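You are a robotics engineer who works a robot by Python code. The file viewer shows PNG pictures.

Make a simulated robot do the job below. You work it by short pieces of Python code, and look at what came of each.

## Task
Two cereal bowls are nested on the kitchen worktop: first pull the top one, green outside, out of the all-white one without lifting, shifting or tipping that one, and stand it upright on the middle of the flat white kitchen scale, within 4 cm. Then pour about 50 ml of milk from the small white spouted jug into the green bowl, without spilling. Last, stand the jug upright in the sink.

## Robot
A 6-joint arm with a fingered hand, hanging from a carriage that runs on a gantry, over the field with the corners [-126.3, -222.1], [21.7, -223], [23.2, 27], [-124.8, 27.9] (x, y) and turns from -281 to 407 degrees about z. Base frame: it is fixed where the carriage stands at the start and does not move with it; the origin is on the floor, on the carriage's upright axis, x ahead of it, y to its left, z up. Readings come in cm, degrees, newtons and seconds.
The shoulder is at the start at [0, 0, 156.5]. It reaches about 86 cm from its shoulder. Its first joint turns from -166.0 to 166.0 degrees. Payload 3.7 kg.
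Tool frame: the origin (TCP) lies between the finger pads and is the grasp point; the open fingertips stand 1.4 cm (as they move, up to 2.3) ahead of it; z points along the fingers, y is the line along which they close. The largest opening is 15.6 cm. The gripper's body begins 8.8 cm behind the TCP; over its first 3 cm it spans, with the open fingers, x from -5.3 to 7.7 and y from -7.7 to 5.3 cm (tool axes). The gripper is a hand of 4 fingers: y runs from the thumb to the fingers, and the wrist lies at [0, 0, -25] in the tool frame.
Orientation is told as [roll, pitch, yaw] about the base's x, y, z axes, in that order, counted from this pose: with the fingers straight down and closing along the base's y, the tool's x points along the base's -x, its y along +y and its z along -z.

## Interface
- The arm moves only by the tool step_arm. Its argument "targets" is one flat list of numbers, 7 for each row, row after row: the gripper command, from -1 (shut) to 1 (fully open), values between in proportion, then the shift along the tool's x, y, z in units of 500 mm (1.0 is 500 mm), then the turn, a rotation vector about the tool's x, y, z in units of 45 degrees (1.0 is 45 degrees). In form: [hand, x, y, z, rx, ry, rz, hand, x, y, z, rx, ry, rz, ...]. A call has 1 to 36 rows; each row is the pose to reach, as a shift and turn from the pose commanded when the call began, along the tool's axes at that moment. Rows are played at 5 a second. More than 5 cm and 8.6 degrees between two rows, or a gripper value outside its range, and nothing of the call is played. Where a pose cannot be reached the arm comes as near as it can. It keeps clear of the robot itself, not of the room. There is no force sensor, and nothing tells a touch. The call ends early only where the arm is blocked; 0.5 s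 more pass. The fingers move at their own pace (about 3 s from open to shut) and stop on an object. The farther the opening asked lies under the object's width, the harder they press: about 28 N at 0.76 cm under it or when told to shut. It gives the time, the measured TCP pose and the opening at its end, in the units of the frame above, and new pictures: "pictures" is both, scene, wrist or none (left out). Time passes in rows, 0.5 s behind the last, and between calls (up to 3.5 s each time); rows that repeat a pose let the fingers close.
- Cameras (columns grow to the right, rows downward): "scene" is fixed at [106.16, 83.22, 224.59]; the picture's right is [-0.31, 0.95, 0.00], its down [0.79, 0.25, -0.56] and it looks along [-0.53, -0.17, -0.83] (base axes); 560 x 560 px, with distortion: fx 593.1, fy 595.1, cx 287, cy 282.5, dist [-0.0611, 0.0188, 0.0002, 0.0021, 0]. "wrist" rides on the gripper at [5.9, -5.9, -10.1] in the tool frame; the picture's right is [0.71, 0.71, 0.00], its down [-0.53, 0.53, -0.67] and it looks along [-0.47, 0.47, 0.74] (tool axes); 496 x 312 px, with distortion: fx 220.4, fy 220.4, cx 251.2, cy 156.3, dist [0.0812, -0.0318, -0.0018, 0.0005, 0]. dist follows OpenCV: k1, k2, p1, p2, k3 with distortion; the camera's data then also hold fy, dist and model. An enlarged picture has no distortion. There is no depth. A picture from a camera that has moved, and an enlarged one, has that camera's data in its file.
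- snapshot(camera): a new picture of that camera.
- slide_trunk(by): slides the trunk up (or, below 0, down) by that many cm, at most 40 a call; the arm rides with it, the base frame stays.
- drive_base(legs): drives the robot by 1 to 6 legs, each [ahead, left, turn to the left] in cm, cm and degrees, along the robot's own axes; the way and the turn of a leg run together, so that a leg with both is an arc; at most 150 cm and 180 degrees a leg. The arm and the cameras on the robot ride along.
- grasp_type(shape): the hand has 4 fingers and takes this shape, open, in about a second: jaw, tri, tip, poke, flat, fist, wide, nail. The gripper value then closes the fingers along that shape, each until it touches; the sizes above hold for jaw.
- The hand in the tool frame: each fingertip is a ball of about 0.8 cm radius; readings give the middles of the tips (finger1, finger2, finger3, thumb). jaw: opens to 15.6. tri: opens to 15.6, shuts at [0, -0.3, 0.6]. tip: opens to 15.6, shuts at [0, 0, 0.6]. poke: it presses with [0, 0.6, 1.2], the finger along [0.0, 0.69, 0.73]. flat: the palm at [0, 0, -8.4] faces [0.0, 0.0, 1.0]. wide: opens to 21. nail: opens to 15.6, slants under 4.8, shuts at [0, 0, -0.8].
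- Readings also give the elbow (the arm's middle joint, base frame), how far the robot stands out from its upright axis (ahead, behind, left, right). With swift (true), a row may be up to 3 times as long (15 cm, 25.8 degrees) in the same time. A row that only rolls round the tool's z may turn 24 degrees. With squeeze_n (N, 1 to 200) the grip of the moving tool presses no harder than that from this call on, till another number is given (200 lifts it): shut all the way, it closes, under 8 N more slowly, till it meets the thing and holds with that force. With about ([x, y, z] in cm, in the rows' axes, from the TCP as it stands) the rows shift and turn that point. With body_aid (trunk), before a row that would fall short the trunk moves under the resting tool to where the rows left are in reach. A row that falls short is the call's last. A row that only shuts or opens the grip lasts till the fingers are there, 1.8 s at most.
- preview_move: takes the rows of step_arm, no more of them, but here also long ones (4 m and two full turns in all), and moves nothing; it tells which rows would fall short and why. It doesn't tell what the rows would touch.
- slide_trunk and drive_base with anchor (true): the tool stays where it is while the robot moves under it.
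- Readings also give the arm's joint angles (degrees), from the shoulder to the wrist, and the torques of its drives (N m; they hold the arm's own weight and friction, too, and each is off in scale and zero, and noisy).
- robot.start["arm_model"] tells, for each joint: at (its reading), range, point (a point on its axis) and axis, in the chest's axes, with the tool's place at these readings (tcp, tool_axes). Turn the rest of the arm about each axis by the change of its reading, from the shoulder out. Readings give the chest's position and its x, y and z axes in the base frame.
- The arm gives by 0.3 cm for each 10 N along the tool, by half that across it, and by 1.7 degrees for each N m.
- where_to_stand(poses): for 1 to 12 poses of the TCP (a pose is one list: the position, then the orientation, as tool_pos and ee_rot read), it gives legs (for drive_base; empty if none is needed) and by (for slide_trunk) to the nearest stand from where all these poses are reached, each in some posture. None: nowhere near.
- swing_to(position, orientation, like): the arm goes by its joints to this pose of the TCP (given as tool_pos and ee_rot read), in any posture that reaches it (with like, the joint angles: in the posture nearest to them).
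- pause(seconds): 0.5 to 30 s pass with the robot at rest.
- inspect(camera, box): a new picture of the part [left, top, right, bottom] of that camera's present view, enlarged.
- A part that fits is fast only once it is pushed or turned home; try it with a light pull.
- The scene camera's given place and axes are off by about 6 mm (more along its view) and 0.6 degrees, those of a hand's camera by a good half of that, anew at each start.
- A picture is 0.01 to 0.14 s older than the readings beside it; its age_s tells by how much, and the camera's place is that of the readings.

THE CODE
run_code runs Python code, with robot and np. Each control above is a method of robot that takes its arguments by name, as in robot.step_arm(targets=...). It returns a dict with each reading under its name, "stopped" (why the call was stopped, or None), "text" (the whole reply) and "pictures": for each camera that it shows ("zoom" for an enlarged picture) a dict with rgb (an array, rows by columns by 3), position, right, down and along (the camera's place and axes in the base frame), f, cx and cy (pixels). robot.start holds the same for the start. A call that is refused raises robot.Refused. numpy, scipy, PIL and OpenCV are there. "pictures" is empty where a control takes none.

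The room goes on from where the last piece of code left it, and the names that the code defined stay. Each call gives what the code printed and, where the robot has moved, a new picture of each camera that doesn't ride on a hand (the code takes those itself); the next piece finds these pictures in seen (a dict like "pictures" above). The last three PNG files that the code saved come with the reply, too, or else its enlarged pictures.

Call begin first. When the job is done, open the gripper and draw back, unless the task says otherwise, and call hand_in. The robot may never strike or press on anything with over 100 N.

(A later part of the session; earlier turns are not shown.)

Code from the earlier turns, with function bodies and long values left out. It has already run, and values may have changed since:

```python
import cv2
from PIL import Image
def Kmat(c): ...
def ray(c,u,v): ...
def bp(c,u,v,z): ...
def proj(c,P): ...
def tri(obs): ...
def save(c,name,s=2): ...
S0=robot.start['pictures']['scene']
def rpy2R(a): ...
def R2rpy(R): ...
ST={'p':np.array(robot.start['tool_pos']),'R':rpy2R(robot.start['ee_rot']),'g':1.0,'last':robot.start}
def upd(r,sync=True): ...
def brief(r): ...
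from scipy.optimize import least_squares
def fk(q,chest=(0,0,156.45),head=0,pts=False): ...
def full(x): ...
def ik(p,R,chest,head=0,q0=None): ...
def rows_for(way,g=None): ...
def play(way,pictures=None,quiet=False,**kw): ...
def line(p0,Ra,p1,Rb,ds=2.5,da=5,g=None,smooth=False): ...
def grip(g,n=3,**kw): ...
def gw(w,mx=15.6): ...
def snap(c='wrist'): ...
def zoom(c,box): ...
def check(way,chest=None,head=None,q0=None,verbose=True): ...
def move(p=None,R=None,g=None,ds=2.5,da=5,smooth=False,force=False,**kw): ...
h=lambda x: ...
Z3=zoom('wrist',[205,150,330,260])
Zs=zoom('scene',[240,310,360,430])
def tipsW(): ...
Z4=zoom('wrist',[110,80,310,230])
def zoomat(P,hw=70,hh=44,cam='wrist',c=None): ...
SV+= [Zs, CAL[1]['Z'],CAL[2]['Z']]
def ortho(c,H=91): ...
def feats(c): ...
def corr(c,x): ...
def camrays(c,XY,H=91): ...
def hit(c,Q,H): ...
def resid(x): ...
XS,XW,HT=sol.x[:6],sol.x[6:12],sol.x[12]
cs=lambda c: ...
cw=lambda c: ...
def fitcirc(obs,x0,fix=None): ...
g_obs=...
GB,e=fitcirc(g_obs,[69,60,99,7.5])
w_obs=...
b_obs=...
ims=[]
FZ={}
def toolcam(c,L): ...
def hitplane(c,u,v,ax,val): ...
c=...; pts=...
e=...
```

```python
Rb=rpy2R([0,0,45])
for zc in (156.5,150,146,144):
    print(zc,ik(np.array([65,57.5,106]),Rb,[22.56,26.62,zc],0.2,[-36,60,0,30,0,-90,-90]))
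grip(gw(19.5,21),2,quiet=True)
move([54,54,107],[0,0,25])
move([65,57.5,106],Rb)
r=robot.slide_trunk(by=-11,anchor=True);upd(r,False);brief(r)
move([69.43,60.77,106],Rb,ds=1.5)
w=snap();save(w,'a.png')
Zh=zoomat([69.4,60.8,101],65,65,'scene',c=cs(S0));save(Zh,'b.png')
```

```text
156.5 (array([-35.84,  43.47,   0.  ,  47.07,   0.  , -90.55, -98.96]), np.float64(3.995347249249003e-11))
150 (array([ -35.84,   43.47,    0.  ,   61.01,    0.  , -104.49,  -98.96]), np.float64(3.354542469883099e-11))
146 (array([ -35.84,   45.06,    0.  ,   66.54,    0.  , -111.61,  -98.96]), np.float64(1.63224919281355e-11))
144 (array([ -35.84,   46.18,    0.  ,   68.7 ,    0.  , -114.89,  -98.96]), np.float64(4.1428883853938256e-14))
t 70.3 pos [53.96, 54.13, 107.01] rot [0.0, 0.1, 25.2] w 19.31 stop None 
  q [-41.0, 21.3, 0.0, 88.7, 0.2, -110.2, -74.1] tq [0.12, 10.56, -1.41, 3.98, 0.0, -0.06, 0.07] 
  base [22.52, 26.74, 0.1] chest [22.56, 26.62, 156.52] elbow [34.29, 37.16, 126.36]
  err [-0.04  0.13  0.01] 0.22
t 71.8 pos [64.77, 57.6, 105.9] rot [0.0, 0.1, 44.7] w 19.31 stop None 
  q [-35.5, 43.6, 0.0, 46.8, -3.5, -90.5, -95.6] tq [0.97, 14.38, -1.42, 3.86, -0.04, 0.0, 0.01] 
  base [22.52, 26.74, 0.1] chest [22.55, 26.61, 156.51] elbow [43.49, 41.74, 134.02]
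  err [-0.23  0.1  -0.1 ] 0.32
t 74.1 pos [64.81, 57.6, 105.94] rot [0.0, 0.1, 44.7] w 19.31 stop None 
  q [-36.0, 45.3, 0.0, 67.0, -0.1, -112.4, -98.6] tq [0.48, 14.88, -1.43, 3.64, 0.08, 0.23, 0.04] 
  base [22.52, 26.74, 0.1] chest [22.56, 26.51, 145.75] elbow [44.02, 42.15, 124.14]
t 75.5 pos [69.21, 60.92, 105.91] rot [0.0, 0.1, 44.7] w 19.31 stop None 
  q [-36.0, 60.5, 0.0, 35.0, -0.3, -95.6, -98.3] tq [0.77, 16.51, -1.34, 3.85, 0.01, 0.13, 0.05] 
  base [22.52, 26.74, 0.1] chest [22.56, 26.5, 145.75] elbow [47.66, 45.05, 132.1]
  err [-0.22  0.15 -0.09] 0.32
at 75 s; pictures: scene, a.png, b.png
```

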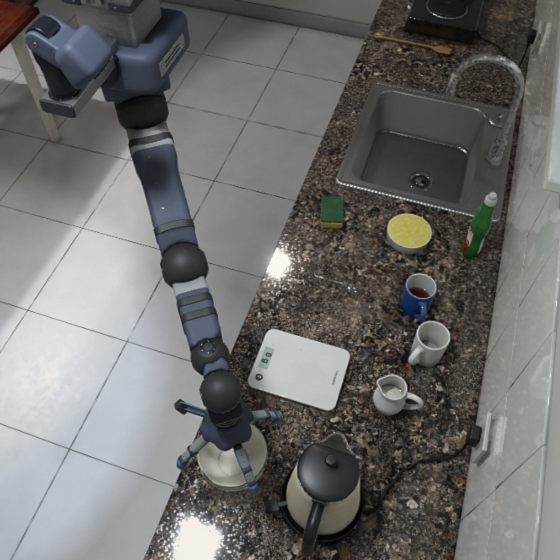

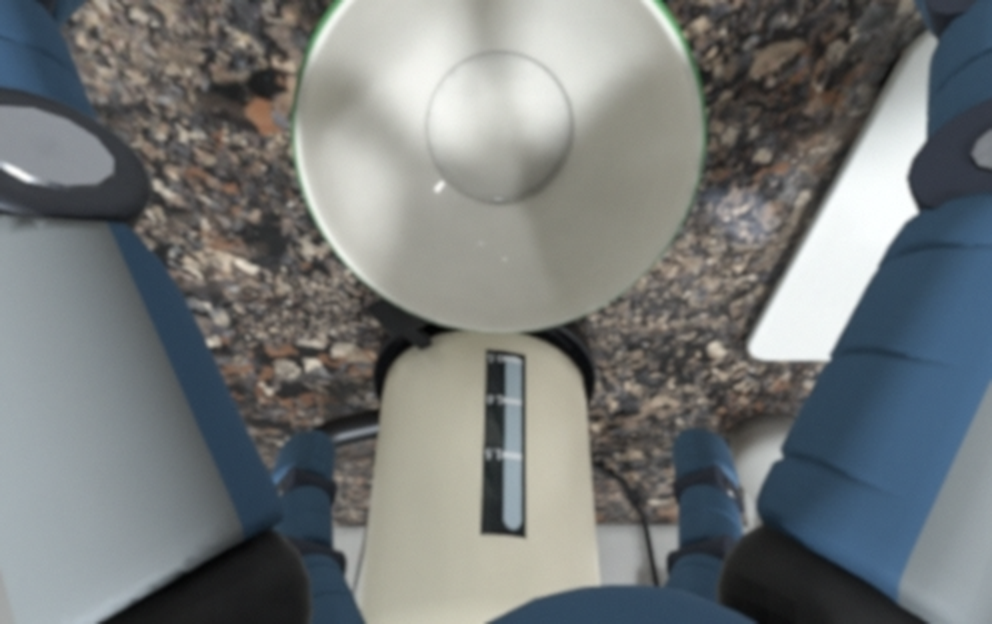

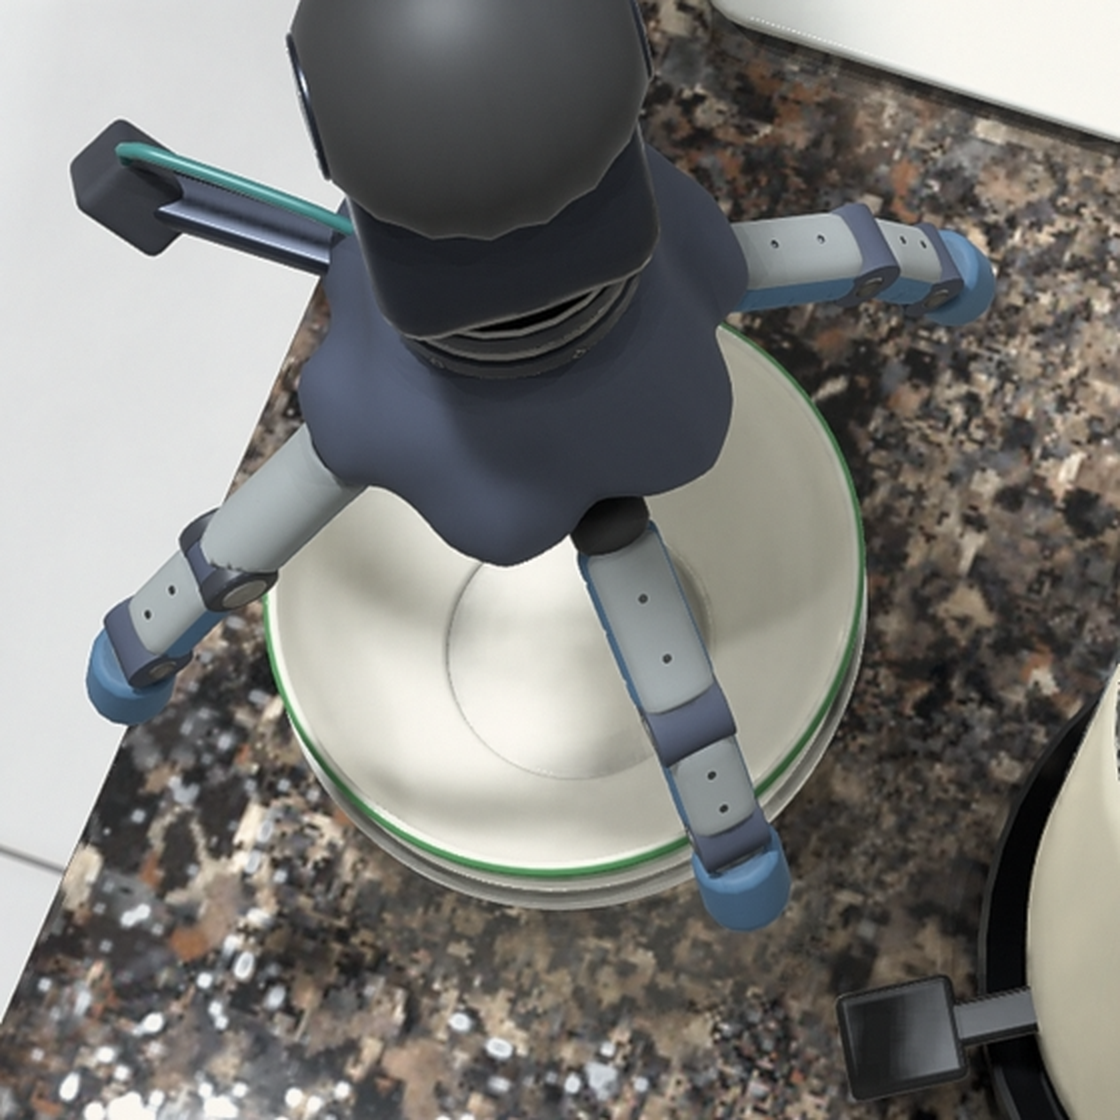

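```python
c=corr(w,XW)
print(fitcirc([(c,[(295,130),(704,140),(335,5),(663,5),(500,331),(350,277),(650,272)])],[69,60,100.05,7.35],fix={2:100.05}))
print(fitcirc([(c,[(428,127),(573,127),(500,51),(500,203)])],[69,60,94.16,3.4],fix={2:94.16}))
r=robot.slide_trunk(by=-4,anchor=True);upd(r,False);brief(r)
def nudge(target,**kw):
    d=np.array(target)-np.array(ST['last']['tool_pos'])
    return move(ST['p']+d,**kw)
nudge([69.43,60.77,102],ds=1.0,g=gw(18,21))
nudge([69.43,60.77,99.55],ds=0.6)
w=snap();save(w,'a.png')
Zh=zoomat([69.4,60.8,101],55,55,'scene',c=cs(S0));save(Zh,'b.png')
print(ST['last']['fingertips'])
```

```text
(array([69.43, 60.77, 99.85,  7.43]), np.float64(0.21230215783698725))
(array([69.36, 60.75, 94.16,  3.45]), np.float64(0.010198833428974208))
t 76.7 pos [69.33, 60.95, 105.96] rot [0.0, 0.0, 44.7] w 19.31 stop None 
  q [-36.0, 60.9, 0.0, 42.7, -0.1, -103.6, -98.4] tq [0.45, 16.61, -1.55, 3.53, 0.11, 0.13, 0.02] 
  base [22.52, 26.74, 0.1] chest [22.41, 26.59, 141.66] elbow [47.75, 44.97, 128.12]
t 77.8 pos [69.41, 60.54, 101.88] rot [0.0, 0.1, 44.7] w 17.77 stop None 
  q [-35.7, 59.8, 0.0, 36.4, -0.2, -96.3, -98.7] tq [0.52, 15.84, -1.32, 4.17, 0.11, -0.03, -0.01] 
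  base [22.52, 26.74, 0.1] chest [22.41, 26.58, 141.67] elbow [47.72, 44.7, 127.54]
  err [-0.12 -0.05 -0.16] 0.32
t 79.0 pos [69.39, 60.82, 99.68] rot [0.0, 0.1, 44.7] w 17.77 stop None 
  q [-35.9, 62.0, 0.0, 26.7, -0.5, -88.8, -98.2] tq [0.05, 16.17, -1.55, 3.47, 0.1, 0.0, -0.02] 
  base [22.52, 26.74, 0.1] chest [22.41, 26.59, 141.67] elbow [48.12, 45.09, 128.73]
  err [-0.16 -0.   -0.03] 0.32
[[9.8, 0.02, -0.06], [0.01, 9.93, -0.13], [-9.81, -0.04, -0.05], [0.04, -9.79, -0.11]]
at 79 s; pictures: scene, a.png, b.png
```

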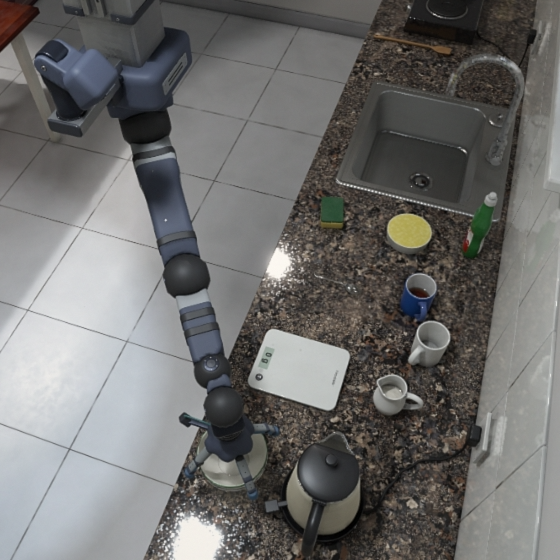

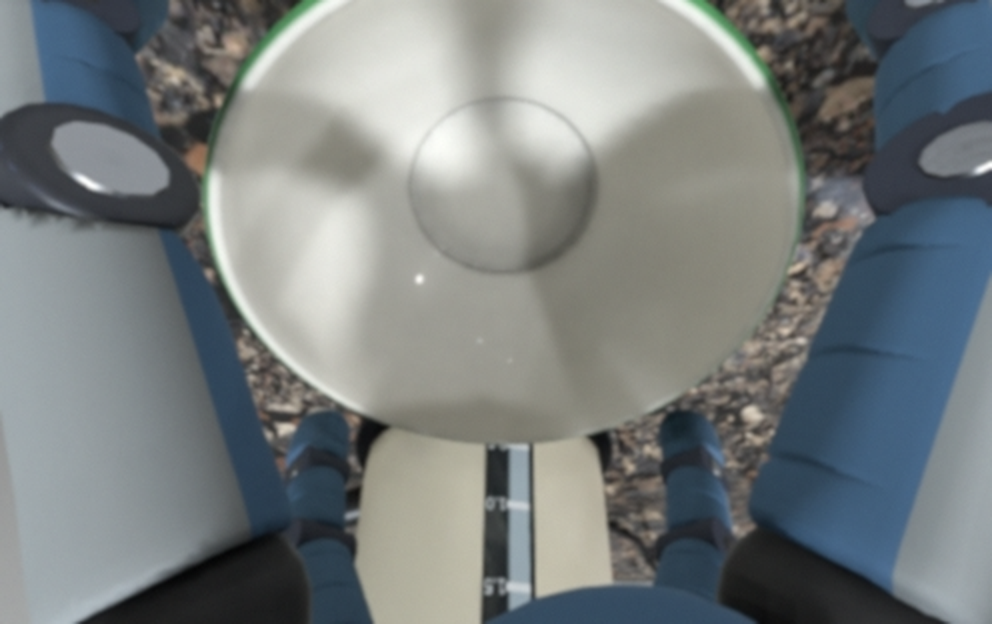

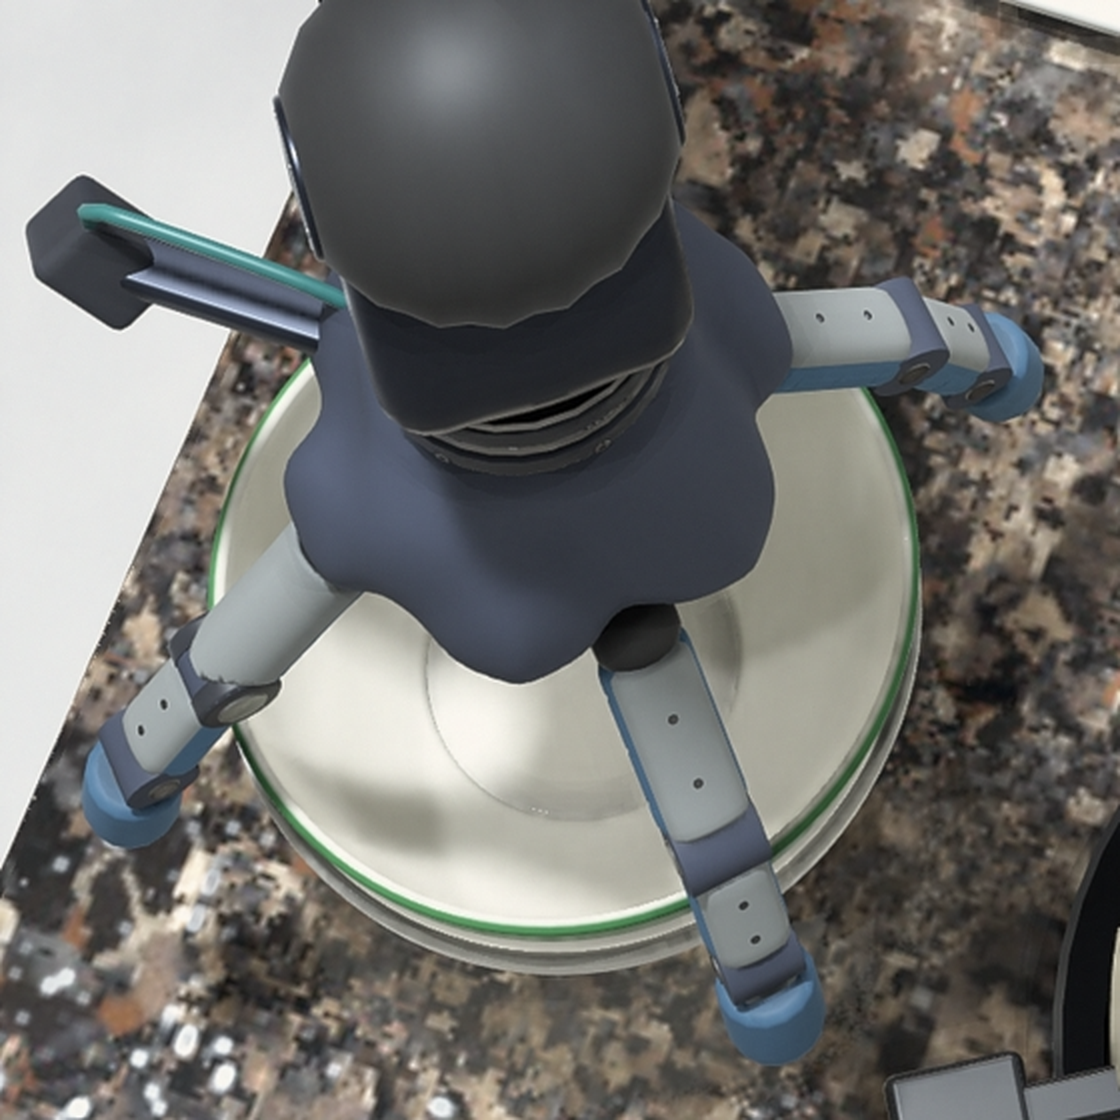

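```python
c=toolcam(corr(w,XW),ST['last'])
print(fitcirc([(c,[(209,200),(800,190),(325,2),(682,2),(505,442),(300,383),(710,380),(240,85),(768,85)])],[0,0,-0.4,7.35]))
print(fitcirc([(c,[(411,183),(597,183),(503,97),(503,272)])],[0,0,5.5,3.4],fix={3:3.44}))
move(ST['p']+[0,0,-0.15],ds=0.3)
grip(gw(16.3,21),2)
print(ST['last']['fingertips'])
w=snap();save(w,'a.png')
Zh=zoomat([69.4,60.8,100],48,48,'scene',c=cs(S0));save(Zh,'b.png')
```

```text
(array([ 5.51, -5.66, -9.95,  0.  ]), np.float64(1.6958342075036725e-08))
(array([ 0.02, -0.04,  5.34,  3.4 ]), np.float64(0.0011924196024333256))
t 79.4 pos [69.27, 61.01, 99.43] rot [0.0, 0.1, 44.7] w 17.77 stop None 
  q [-36.0, 61.9, 0.0, 26.6, -0.2, -88.6, -98.4] tq [0.25, 16.59, -1.46, 3.74, 0.14, 0.17, -0.02] 
  base [22.52, 26.74, 0.1] chest [22.41, 26.58, 141.67] elbow [48.52, 45.34, 128.58]
  err [-0.28  0.19 -0.13] 0.32
t 80.8 pos [69.29, 61.02, 99.45] rot [0.0, 0.1, 44.7] w 15.98 stop None 
  q [-36.0, 61.9, 0.0, 26.6, -0.1, -88.6, -98.5] tq [0.58, 16.38, -1.1, 3.88, 0.06, 0.04, 0.0] 
  base [22.52, 26.74, 0.1] chest [22.41, 26.58, 141.67] elbow [48.52, 45.34, 128.58]
  err [-0.26  0.2  -0.11] 0.32
[[8.88, -0.03, 0.37], [0.04, 8.91, 0.33], [-9.01, -0.09, 0.35], [0.0, -8.87, 0.41]]
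at 81 s; pictures: scene, a.png, b.png
```

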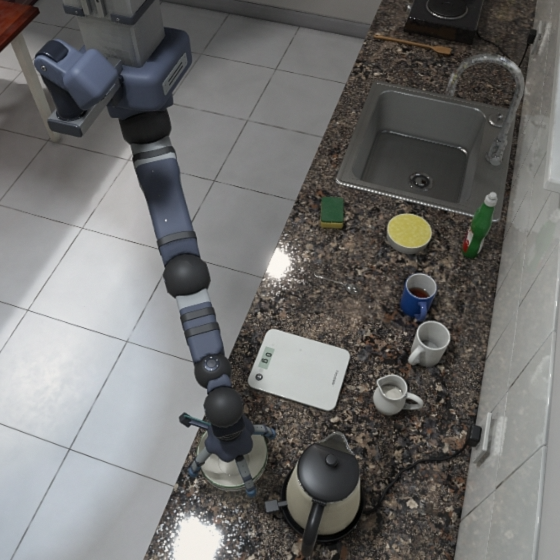

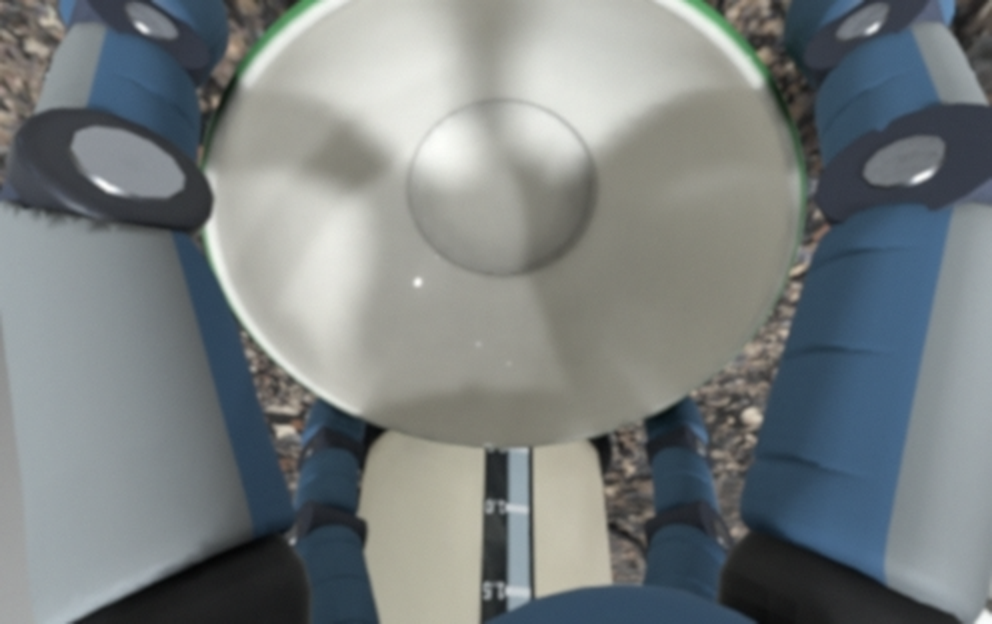

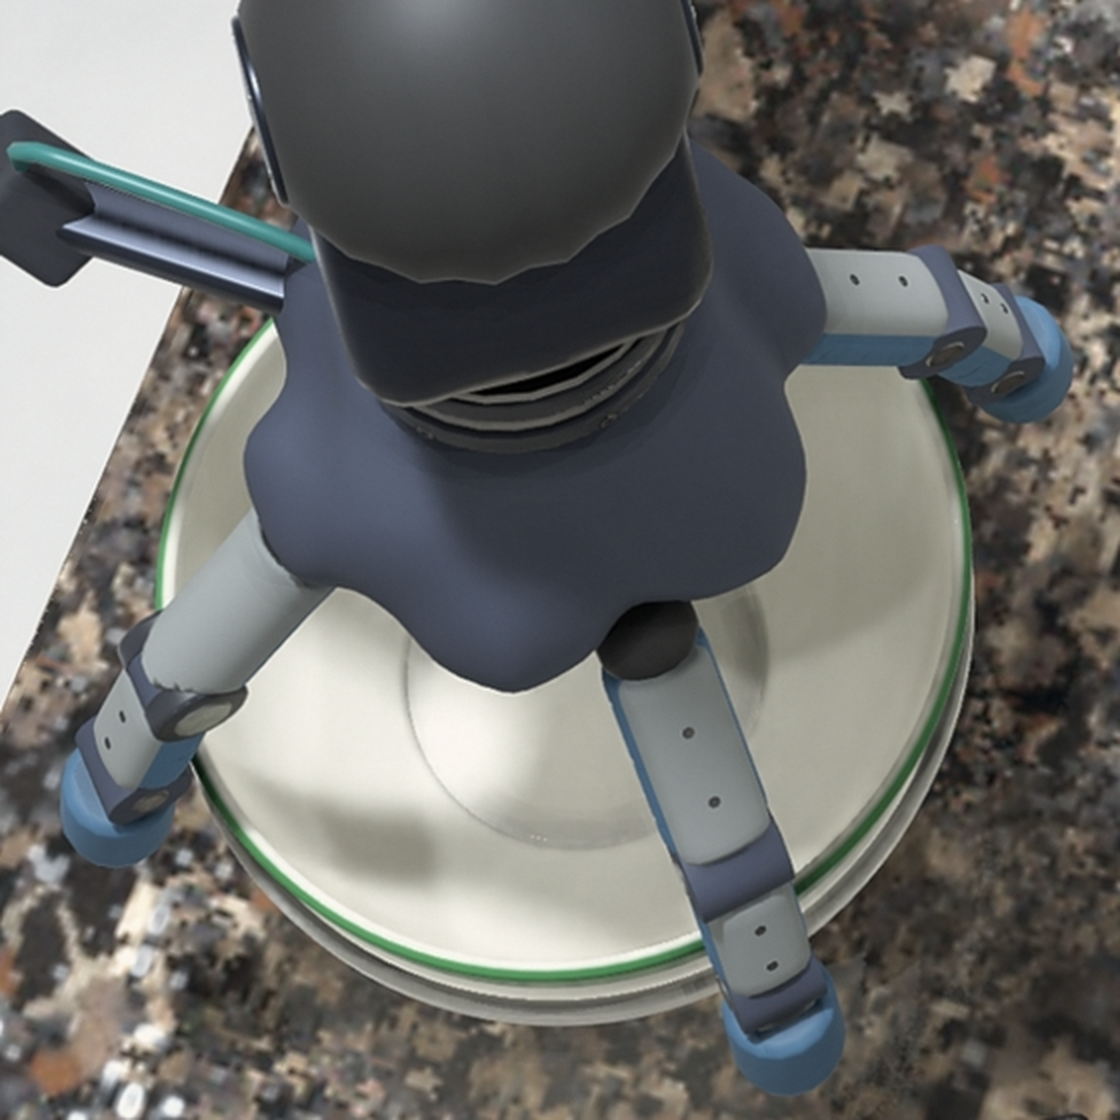

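```python
Zpre=Zh
grip(-1,4,squeeze_n=6)
print(ST['last']['fingertips'])
grip(-1,3,squeeze_n=16)
print(ST['last']['fingertips'])
Za=zoomat([69.4,60.8,100],48,48,'scene',c=cs(S0));wa=snap()
move(ST['p']+[0,0,0.8],ds=0.15)
print(ST['last']['fingertips'])
w=snap();save(np.vstack([wa['rgb'],w['rgb']]),'a.png')
Zh=zoomat([69.4,60.8,100],48,48,'scene',c=cs(S0));save(Za,'b.png');save(Zh,'c.png')
```

```text
t 82.4 pos [69.3, 61.0, 99.44] rot [0.0, 0.1, 44.7] w 14.44 stop None 
  q [-36.0, 61.9, 0.0, 26.7, -0.2, -88.6, -98.4] tq [0.36, 16.23, -1.23, 3.77, -0.09, 0.22, 0.01] 
  base [22.52, 26.74, 0.1] chest [22.41, 26.58, 141.67] elbow [47.66, 44.86, 128.58]
  err [-0.25  0.18 -0.12] 0.32
[[8.02, 0.02, 0.61], [-0.05, 7.68, 0.72], [-7.79, -0.05, 0.61], [-0.02, -8.22, 0.73]]
t 83.1 pos [69.29, 60.99, 99.42] rot [0.0, 0.1, 44.7] w 14.27 stop None 
  q [-36.2, 61.9, 0.0, 26.6, 1.3, -88.6, -99.7] tq [-0.44, 16.8, -1.6, 4.1, 0.05, -0.03, -0.05] 
  base [22.52, 26.74, 0.1] chest [22.41, 26.57, 141.67] elbow [48.11, 45.22, 128.86]
  err [-0.26  0.17 -0.14] 0.32
[[7.86, -0.05, 0.73], [0.0, 7.6, 0.64], [-7.66, 0.05, 0.6], [0.0, -8.02, 0.77]]
t 84.8 pos [69.29, 60.88, 100.28] rot [0.1, 0.1, 44.7] w 14.21 stop None 
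  q [-37.4, 61.8, 0.0, 28.5, 11.8, -90.3, -109.0] tq [0.1, 18.29, -1.39, 4.35, 0.04, 0.18, 0.05] 
  base [22.52, 26.74, 0.1] chest [22.61, 26.59, 141.62] elbow [47.44, 45.92, 128.69]
  err [-0.26  0.06 -0.08] 0.33
[[7.93, -0.11, 0.74], [0.0, 7.6, 0.64], [-7.66, 0.05, 0.6], [0.0, -8.02, 0.77]]
at 85 s; pictures: scene, a.png, b.png, c.png
```

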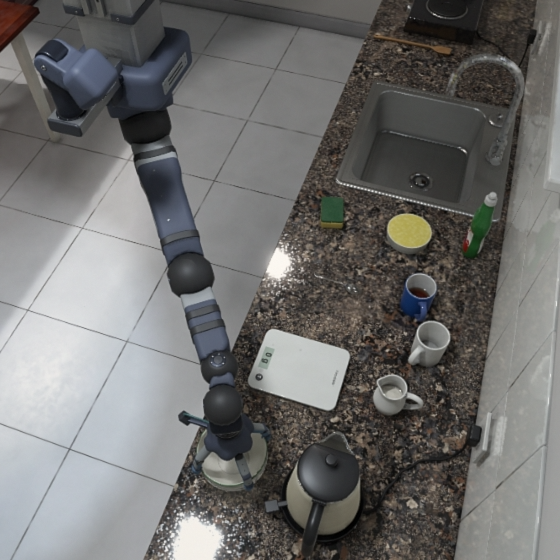

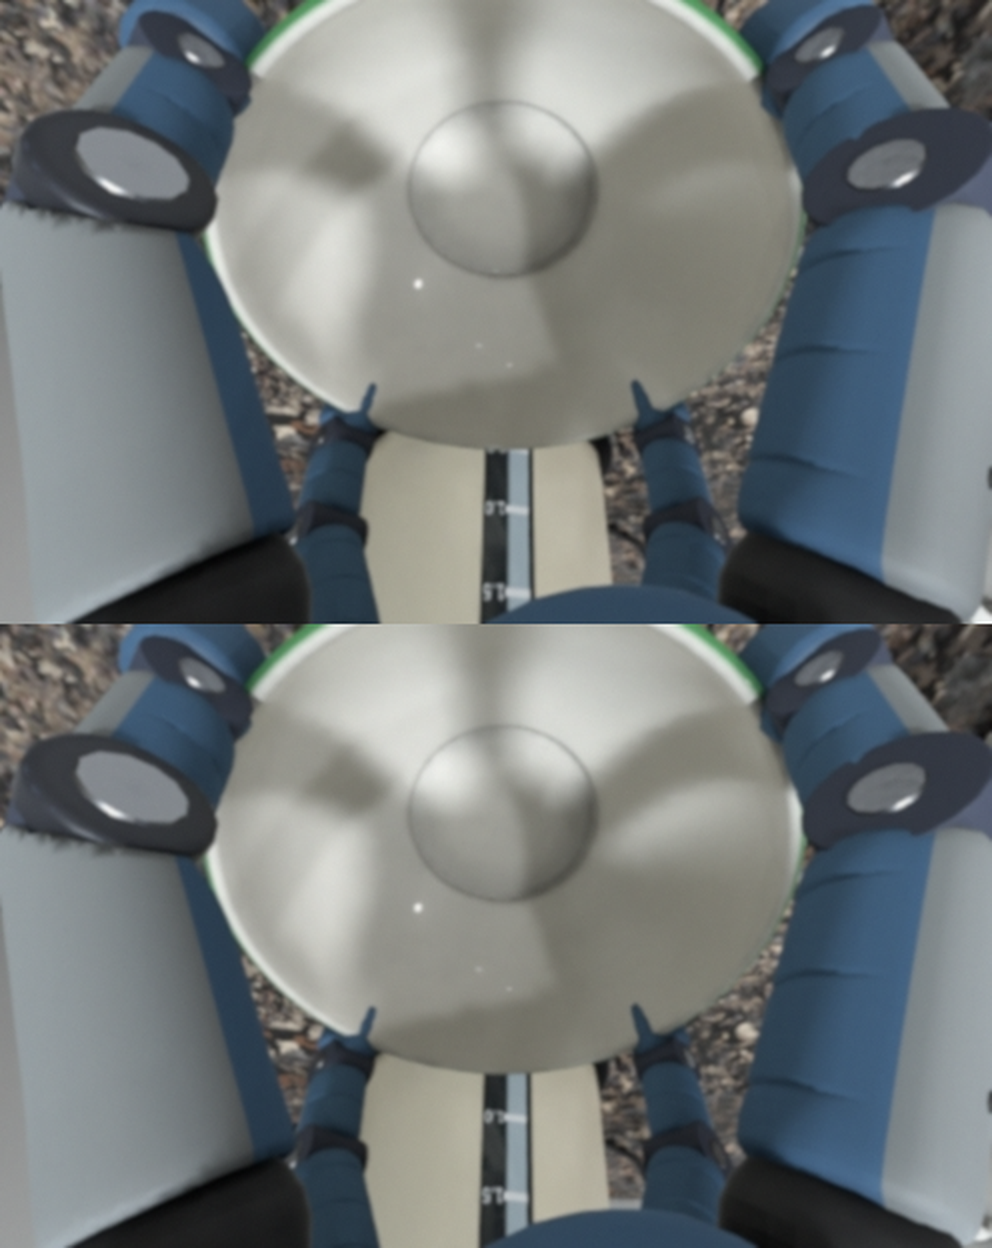

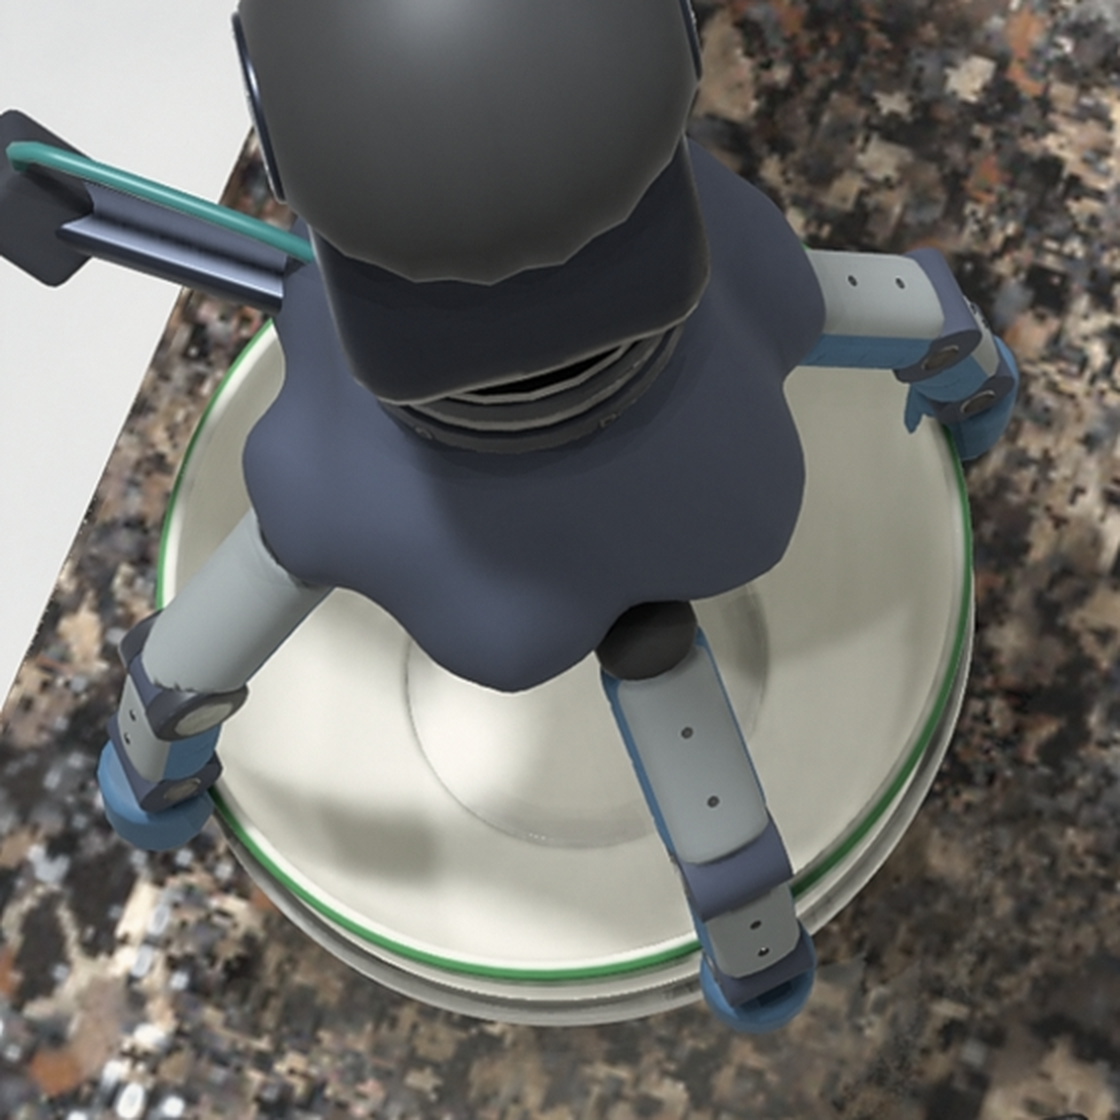

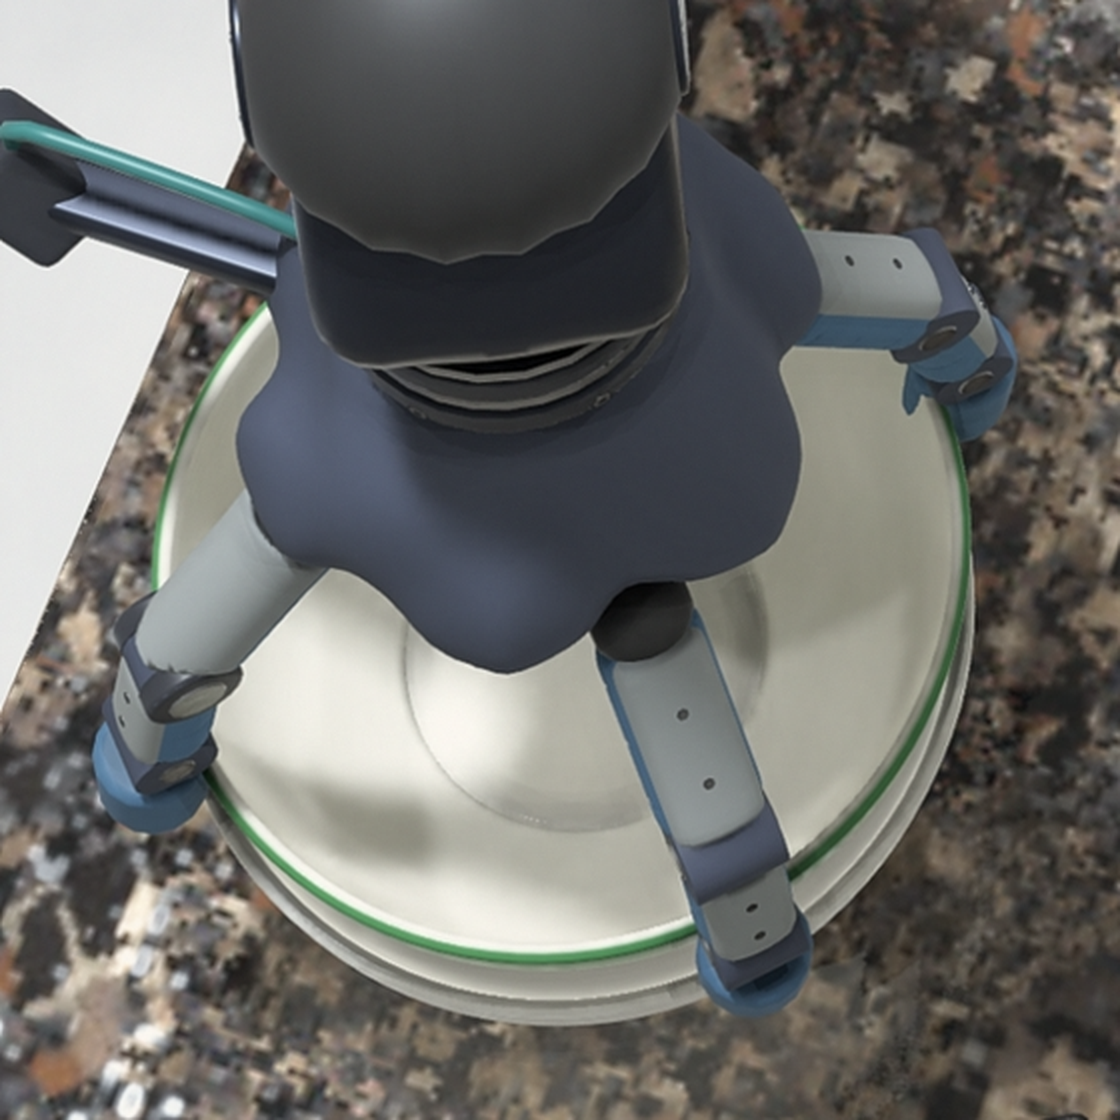

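```python
move(ST['p']+[0,0,2.0],ds=0.2)
move(ST['p']+[0,0,5.2],ds=0.5)
print(ST['last']['fingertips'])
w=snap();save(w,'a.png')
Zh=zoomat([69.4,60.8,100],48,48,'scene',c=cs(S0));save(Zh,'c.png')
```

```text
t 87.1 pos [69.37, 60.85, 102.4] rot [0.0, 0.1, 44.7] w 14.21 stop None 
  q [-35.9, 60.9, 0.0, 34.8, -0.3, -95.8, -98.4] tq [0.33, 18.17, -1.43, 4.32, 0.15, 0.15, 0.0] 
  base [22.52, 26.74, 0.1] chest [22.48, 26.61, 141.62] elbow [47.85, 45.14, 128.32]
  err [-0.18  0.03  0.04] 0.32
t 89.7 pos [69.52, 60.83, 107.46] rot [0.0, 0.1, 44.7] w 14.2 stop None 
  q [-35.9, 62.0, 0.0, 43.4, -0.1, -105.6, -98.6] tq [0.64, 18.18, -1.59, 4.39, 0.13, 0.09, 0.02] 
  base [22.52, 26.74, 0.1] chest [22.46, 26.61, 141.62] elbow [48.37, 45.29, 129.05]
  err [-0.03  0.01 -0.1 ] 0.32
[[7.93, -0.11, 0.74], [-0.01, 7.54, 0.7], [-7.63, -0.14, 0.61], [-0.01, -8.24, 0.58]]
at 90 s; pictures: scene, a.png, c.png
```

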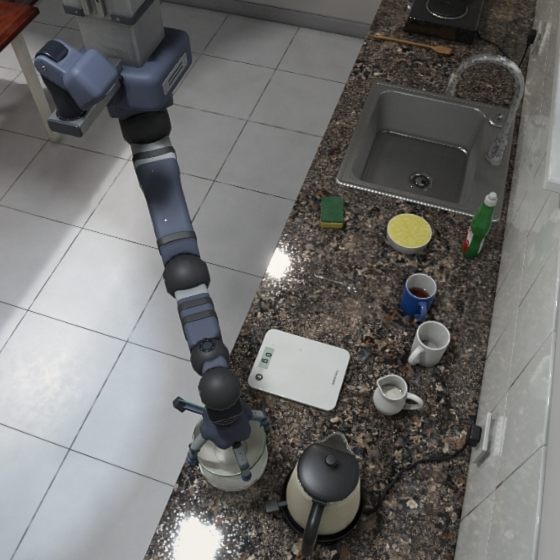

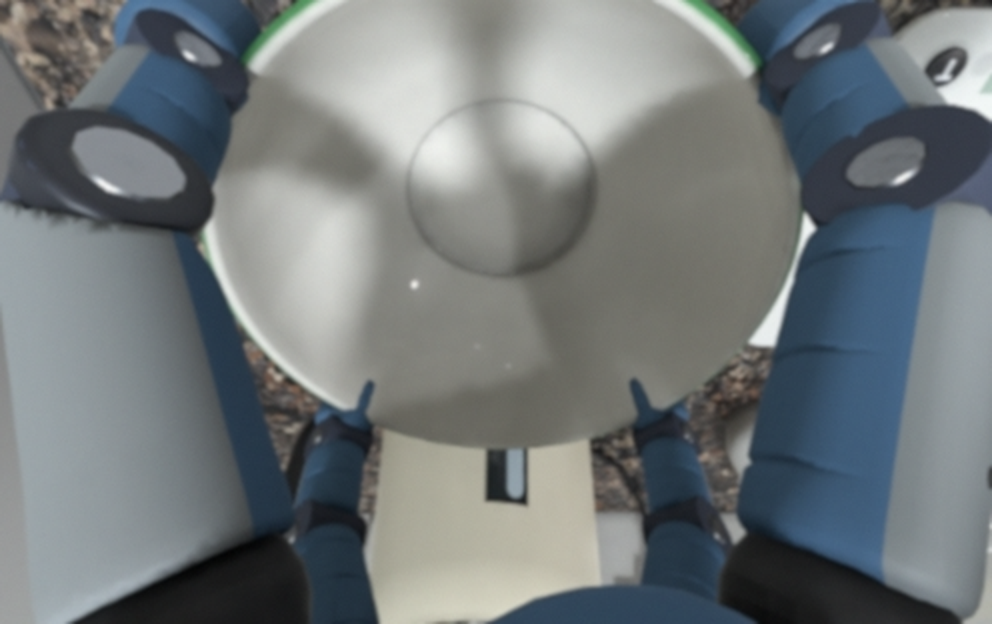

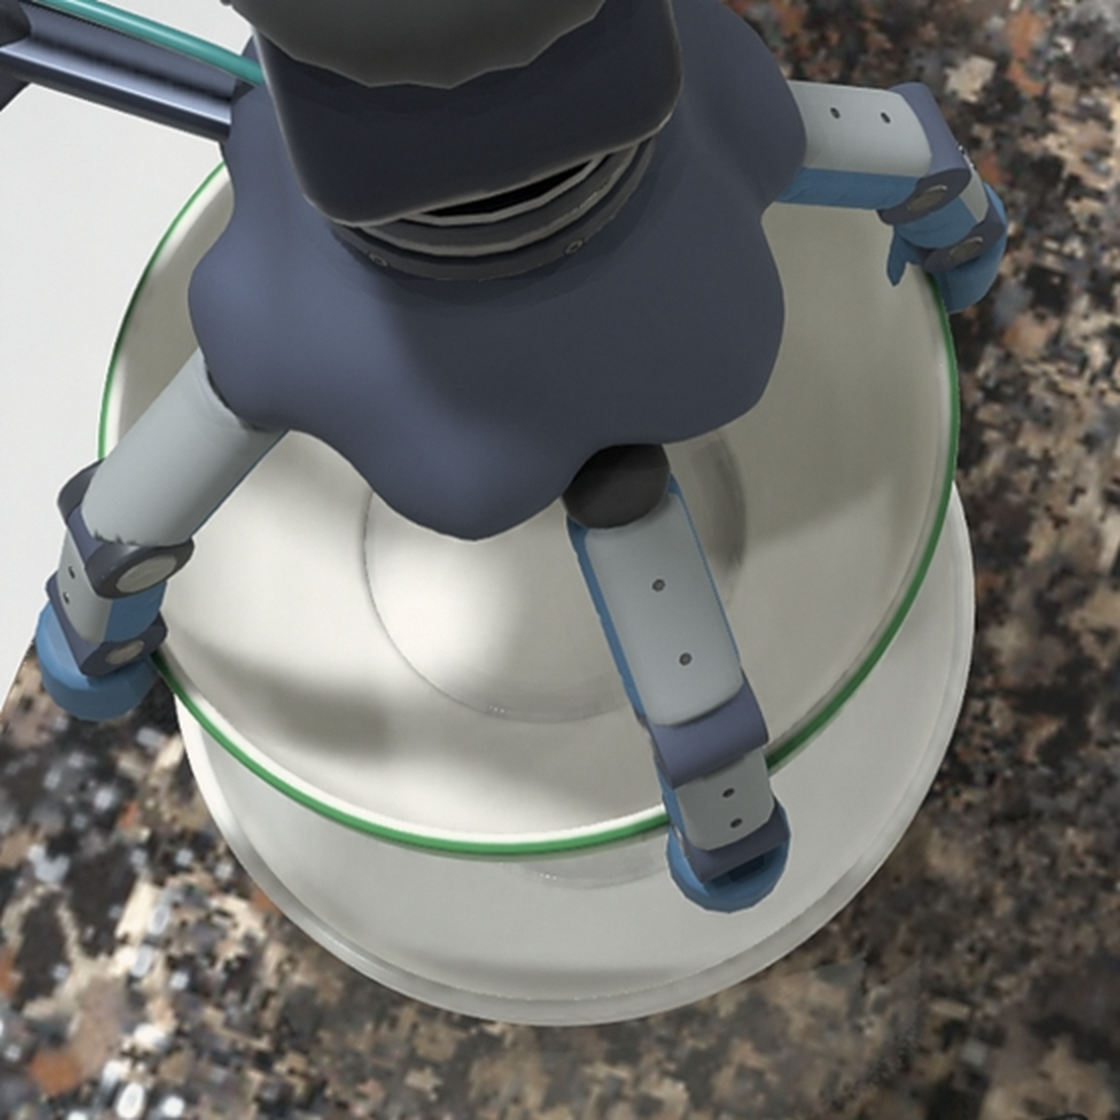

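```python
r=robot.drive_base(legs=[[-16,0,0]]);brief(r)
ST['last']=r; ST['p']=np.array(r['tool_pos']); ST['R']=rpy2R(r['ee_rot'])
move([42.3,68.9,103.5],Rb,ds=1.2,smooth=True)
print(ST['last']['fingertips'])
w=snap();save(w,'a.png')
Zh=zoomat([42.5,66,97],60,60,'scene',c=cs(S0));save(Zh,'c.png')
```

```text
t 91.2 pos [53.44, 60.68, 107.49] rot [0.0, 0.1, 44.6] w 14.2 stop None 
  q [-35.9, 62.0, 0.0, 43.4, -0.1, -105.6, -98.6] tq [0.36, 18.14, -1.06, 4.53, 0.16, 0.06, -0.02] 
  base [6.29, 26.67, 0.2] chest [6.48, 26.49, 141.62] elbow [32.11, 45.02, 128.67]
t 95.5 pos [42.3, 69.1, 103.49] rot [-0.1, 0.2, 45.1] w 14.19 stop None 
  q [-49.7, 52.9, 0.0, 54.3, -0.2, -107.3, -85.2] tq [0.48, 17.39, -1.16, 4.52, 0.12, 0.1, 0.04] 
  base [6.25, 26.68, 0.2] chest [6.45, 26.5, 141.62] elbow [25.12, 48.75, 124.14]
  err [ 0.    0.2  -0.01] 0.25
[[7.88, -0.17, 0.67], [-0.01, 7.54, 0.7], [-7.58, -0.26, 0.57], [-0.01, -8.24, 0.58]]
at 95 s; pictures: scene, a.png, c.png
```

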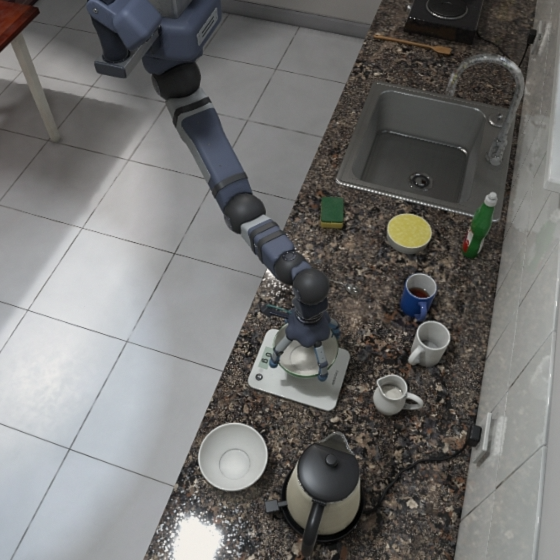

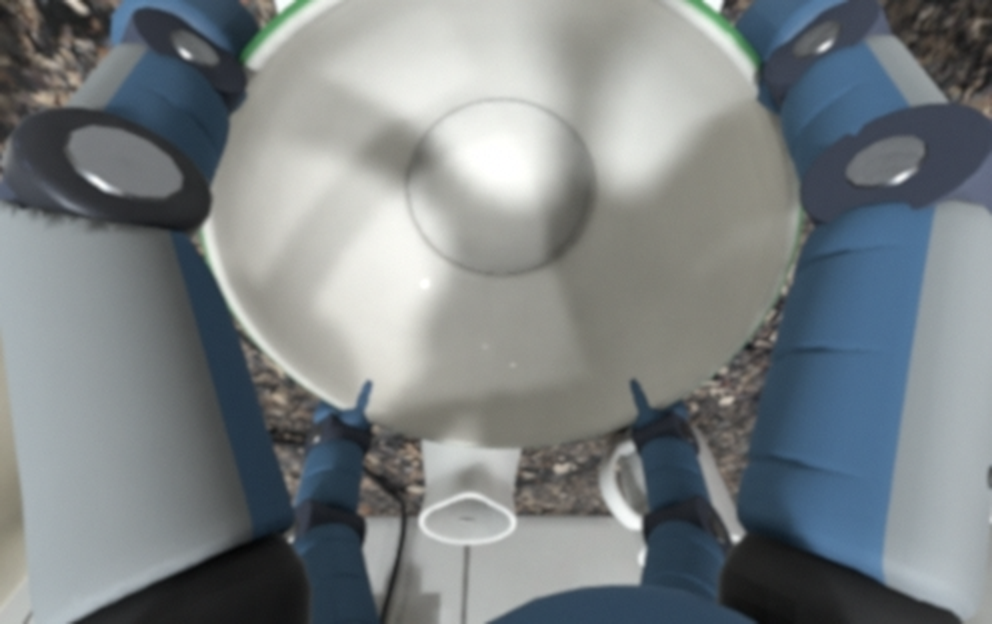

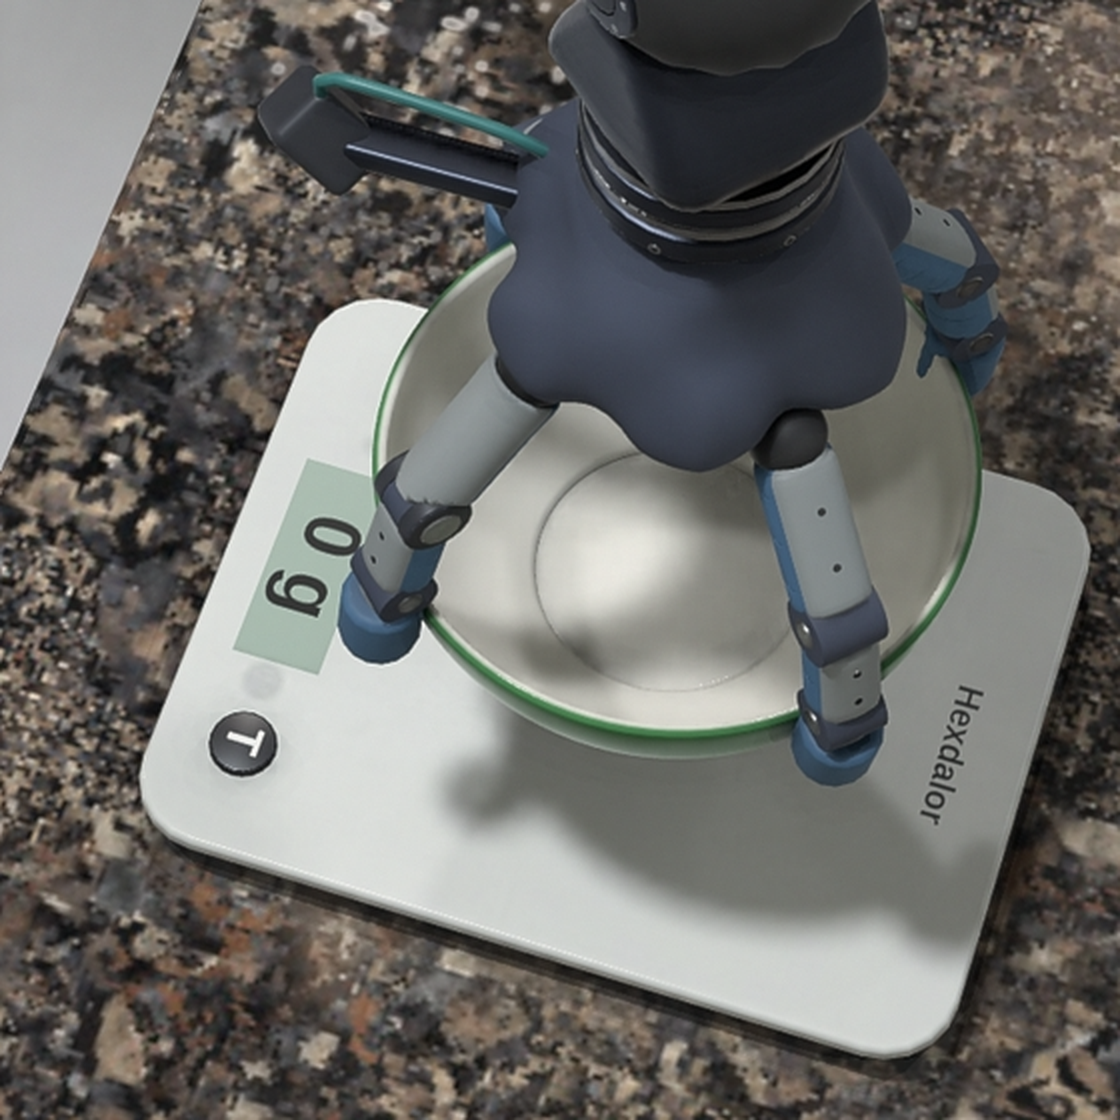

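```python
from PIL import ImageDraw
def disp(label=''):
    c=cs(zoom('scene',[250,338,290,378]))
    xs=np.linspace(38.5,46.5,320);ys=np.linspace(61,57.3,148)
    X,Y=np.meshgrid(xs,ys);uv=proj(c,np.stack([X.ravel(),Y.ravel(),np.full(X.size,92.55)],1))
    im=cv2.remap(np.array(c['rgb']).astype(np.uint8),uv[:,0].reshape(X.shape).astype(np.float32),uv[:,1].reshape(X.shape).astype(np.float32),cv2.INTER_LINEAR)
    im=Image.fromarray(im);ImageDraw.Draw(im).text((3,3),str(label),fill=(255,0,0));return np.array(im)
def sheet(ims,name,n=3):
    ims=list(ims)
    while len(ims)%n: ims.append(np.zeros_like(ims[0]))
    Image.fromarray(np.vstack([np.hstack(ims[i:i+n]) for i in range(0,len(ims),n)])).save(name)
ims=[]
move([42.3,68.7,99.7],ds=0.5);ims.append(disp(99.7))
for zz in (99.4,99.2,99.0):
    move([42.3,68.7,zz],ds=0.1);ims.append(disp(zz))
sheet(ims,'a.png',2)
```

```text
t 97.9 pos [42.27, 68.67, 99.72] rot [0.0, 0.2, 45.1] w 14.28 stop None 
  q [-49.4, 51.2, 0.0, 50.0, -0.2, -101.2, -85.4] tq [0.53, 16.81, -1.6, 4.46, 0.01, 0.06, 0.05] 
  base [6.25, 26.67, 0.2] chest [6.45, 26.49, 141.62] elbow [25.04, 48.24, 123.09]
  err [-0.03 -0.03  0.02] 0.22
t 98.8 pos [42.28, 68.7, 99.32] rot [0.0, 0.2, 45.1] w 14.28 stop None 
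  q [-49.5, 51.3, 0.0, 48.8, -0.2, -100.2, -85.4] tq [0.74, 17.16, -1.41, 4.79, -0.02, 0.06, 0.08] 
  base [6.25, 26.67, 0.2] chest [6.44, 26.49, 141.62] elbow [24.97, 48.49, 123.03]
  err [-0.02  0.   -0.08] 0.22
t 99.9 pos [42.34, 68.8, 99.19] rot [-0.1, 0.2, 45.1] w 14.17 stop None 
  q [-49.5, 51.5, 0.0, 48.3, -0.3, -99.8, -85.3] tq [0.92, 17.33, -1.27, 4.44, 0.02, 0.14, 0.02] 
  base [6.25, 26.67, 0.2] chest [6.45, 26.49, 141.62] elbow [25.06, 48.54, 123.24]
  err [ 0.04  0.1  -0.01] 0.25
t 100.5 pos [42.31, 68.69, 99.2] rot [-0.1, 0.2, 45.1] w 14.17 stop None 
  q [-49.5, 51.4, 0.0, 48.1, -0.3, -99.6, -85.3] tq [0.75, 16.59, -1.09, 4.54, 0.03, 0.09, -0.04] 
  base [6.25, 26.68, 0.2] chest [6.45, 26.49, 141.62] elbow [25.04, 48.41, 123.24]
  err [ 0.01 -0.01  0.2 ] 0.25
at 101 s; pictures: scene, a.png
```

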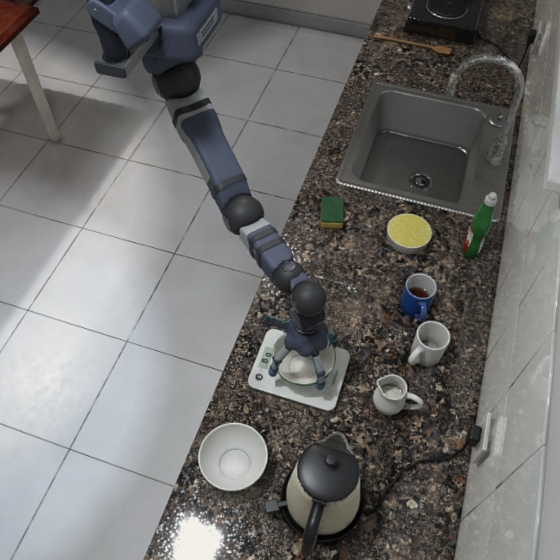

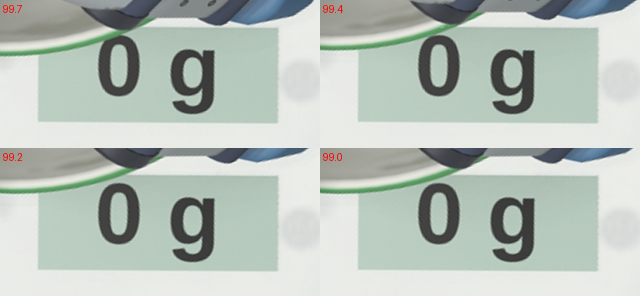

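```python
ims=[]
for zz in (98.8,98.6):
    move([42.3,68.7,zz],ds=0.1);robot.pause(seconds=1);ims.append(disp(zz))
sheet(ims,'a.png',2)
```

```text
t 101.6 pos [42.31, 68.75, 98.79] rot [-0.1, 0.2, 45.1] w 14.12 stop None 
  q [-49.5, 51.4, 0.0, 47.7, -0.4, -99.2, -85.2] tq [0.85, 17.02, -1.38, 4.58, 0.16, 0.1, -0.03] 
  base [6.25, 26.68, 0.2] chest [6.45, 26.49, 141.62] elbow [25.04, 48.41, 123.24]
  err [ 0.01  0.05 -0.01] 0.25
t 103.3 pos [42.31, 68.76, 98.75] rot [-0.2, 0.0, 45.1] w 14.12 stop None 
  q [-49.5, 51.2, 0.0, 48.0, -1.1, -99.1, -84.4] tq [0.84, 14.61, -1.5, 4.11, -0.04, 0.34, 0.05] 
  base [6.25, 26.67, 0.2] chest [6.45, 26.5, 141.63] elbow [25.23, 48.33, 123.25]
  err [0.01 0.06 0.15] 0.22
at 104 s; pictures: scene, a.png
```

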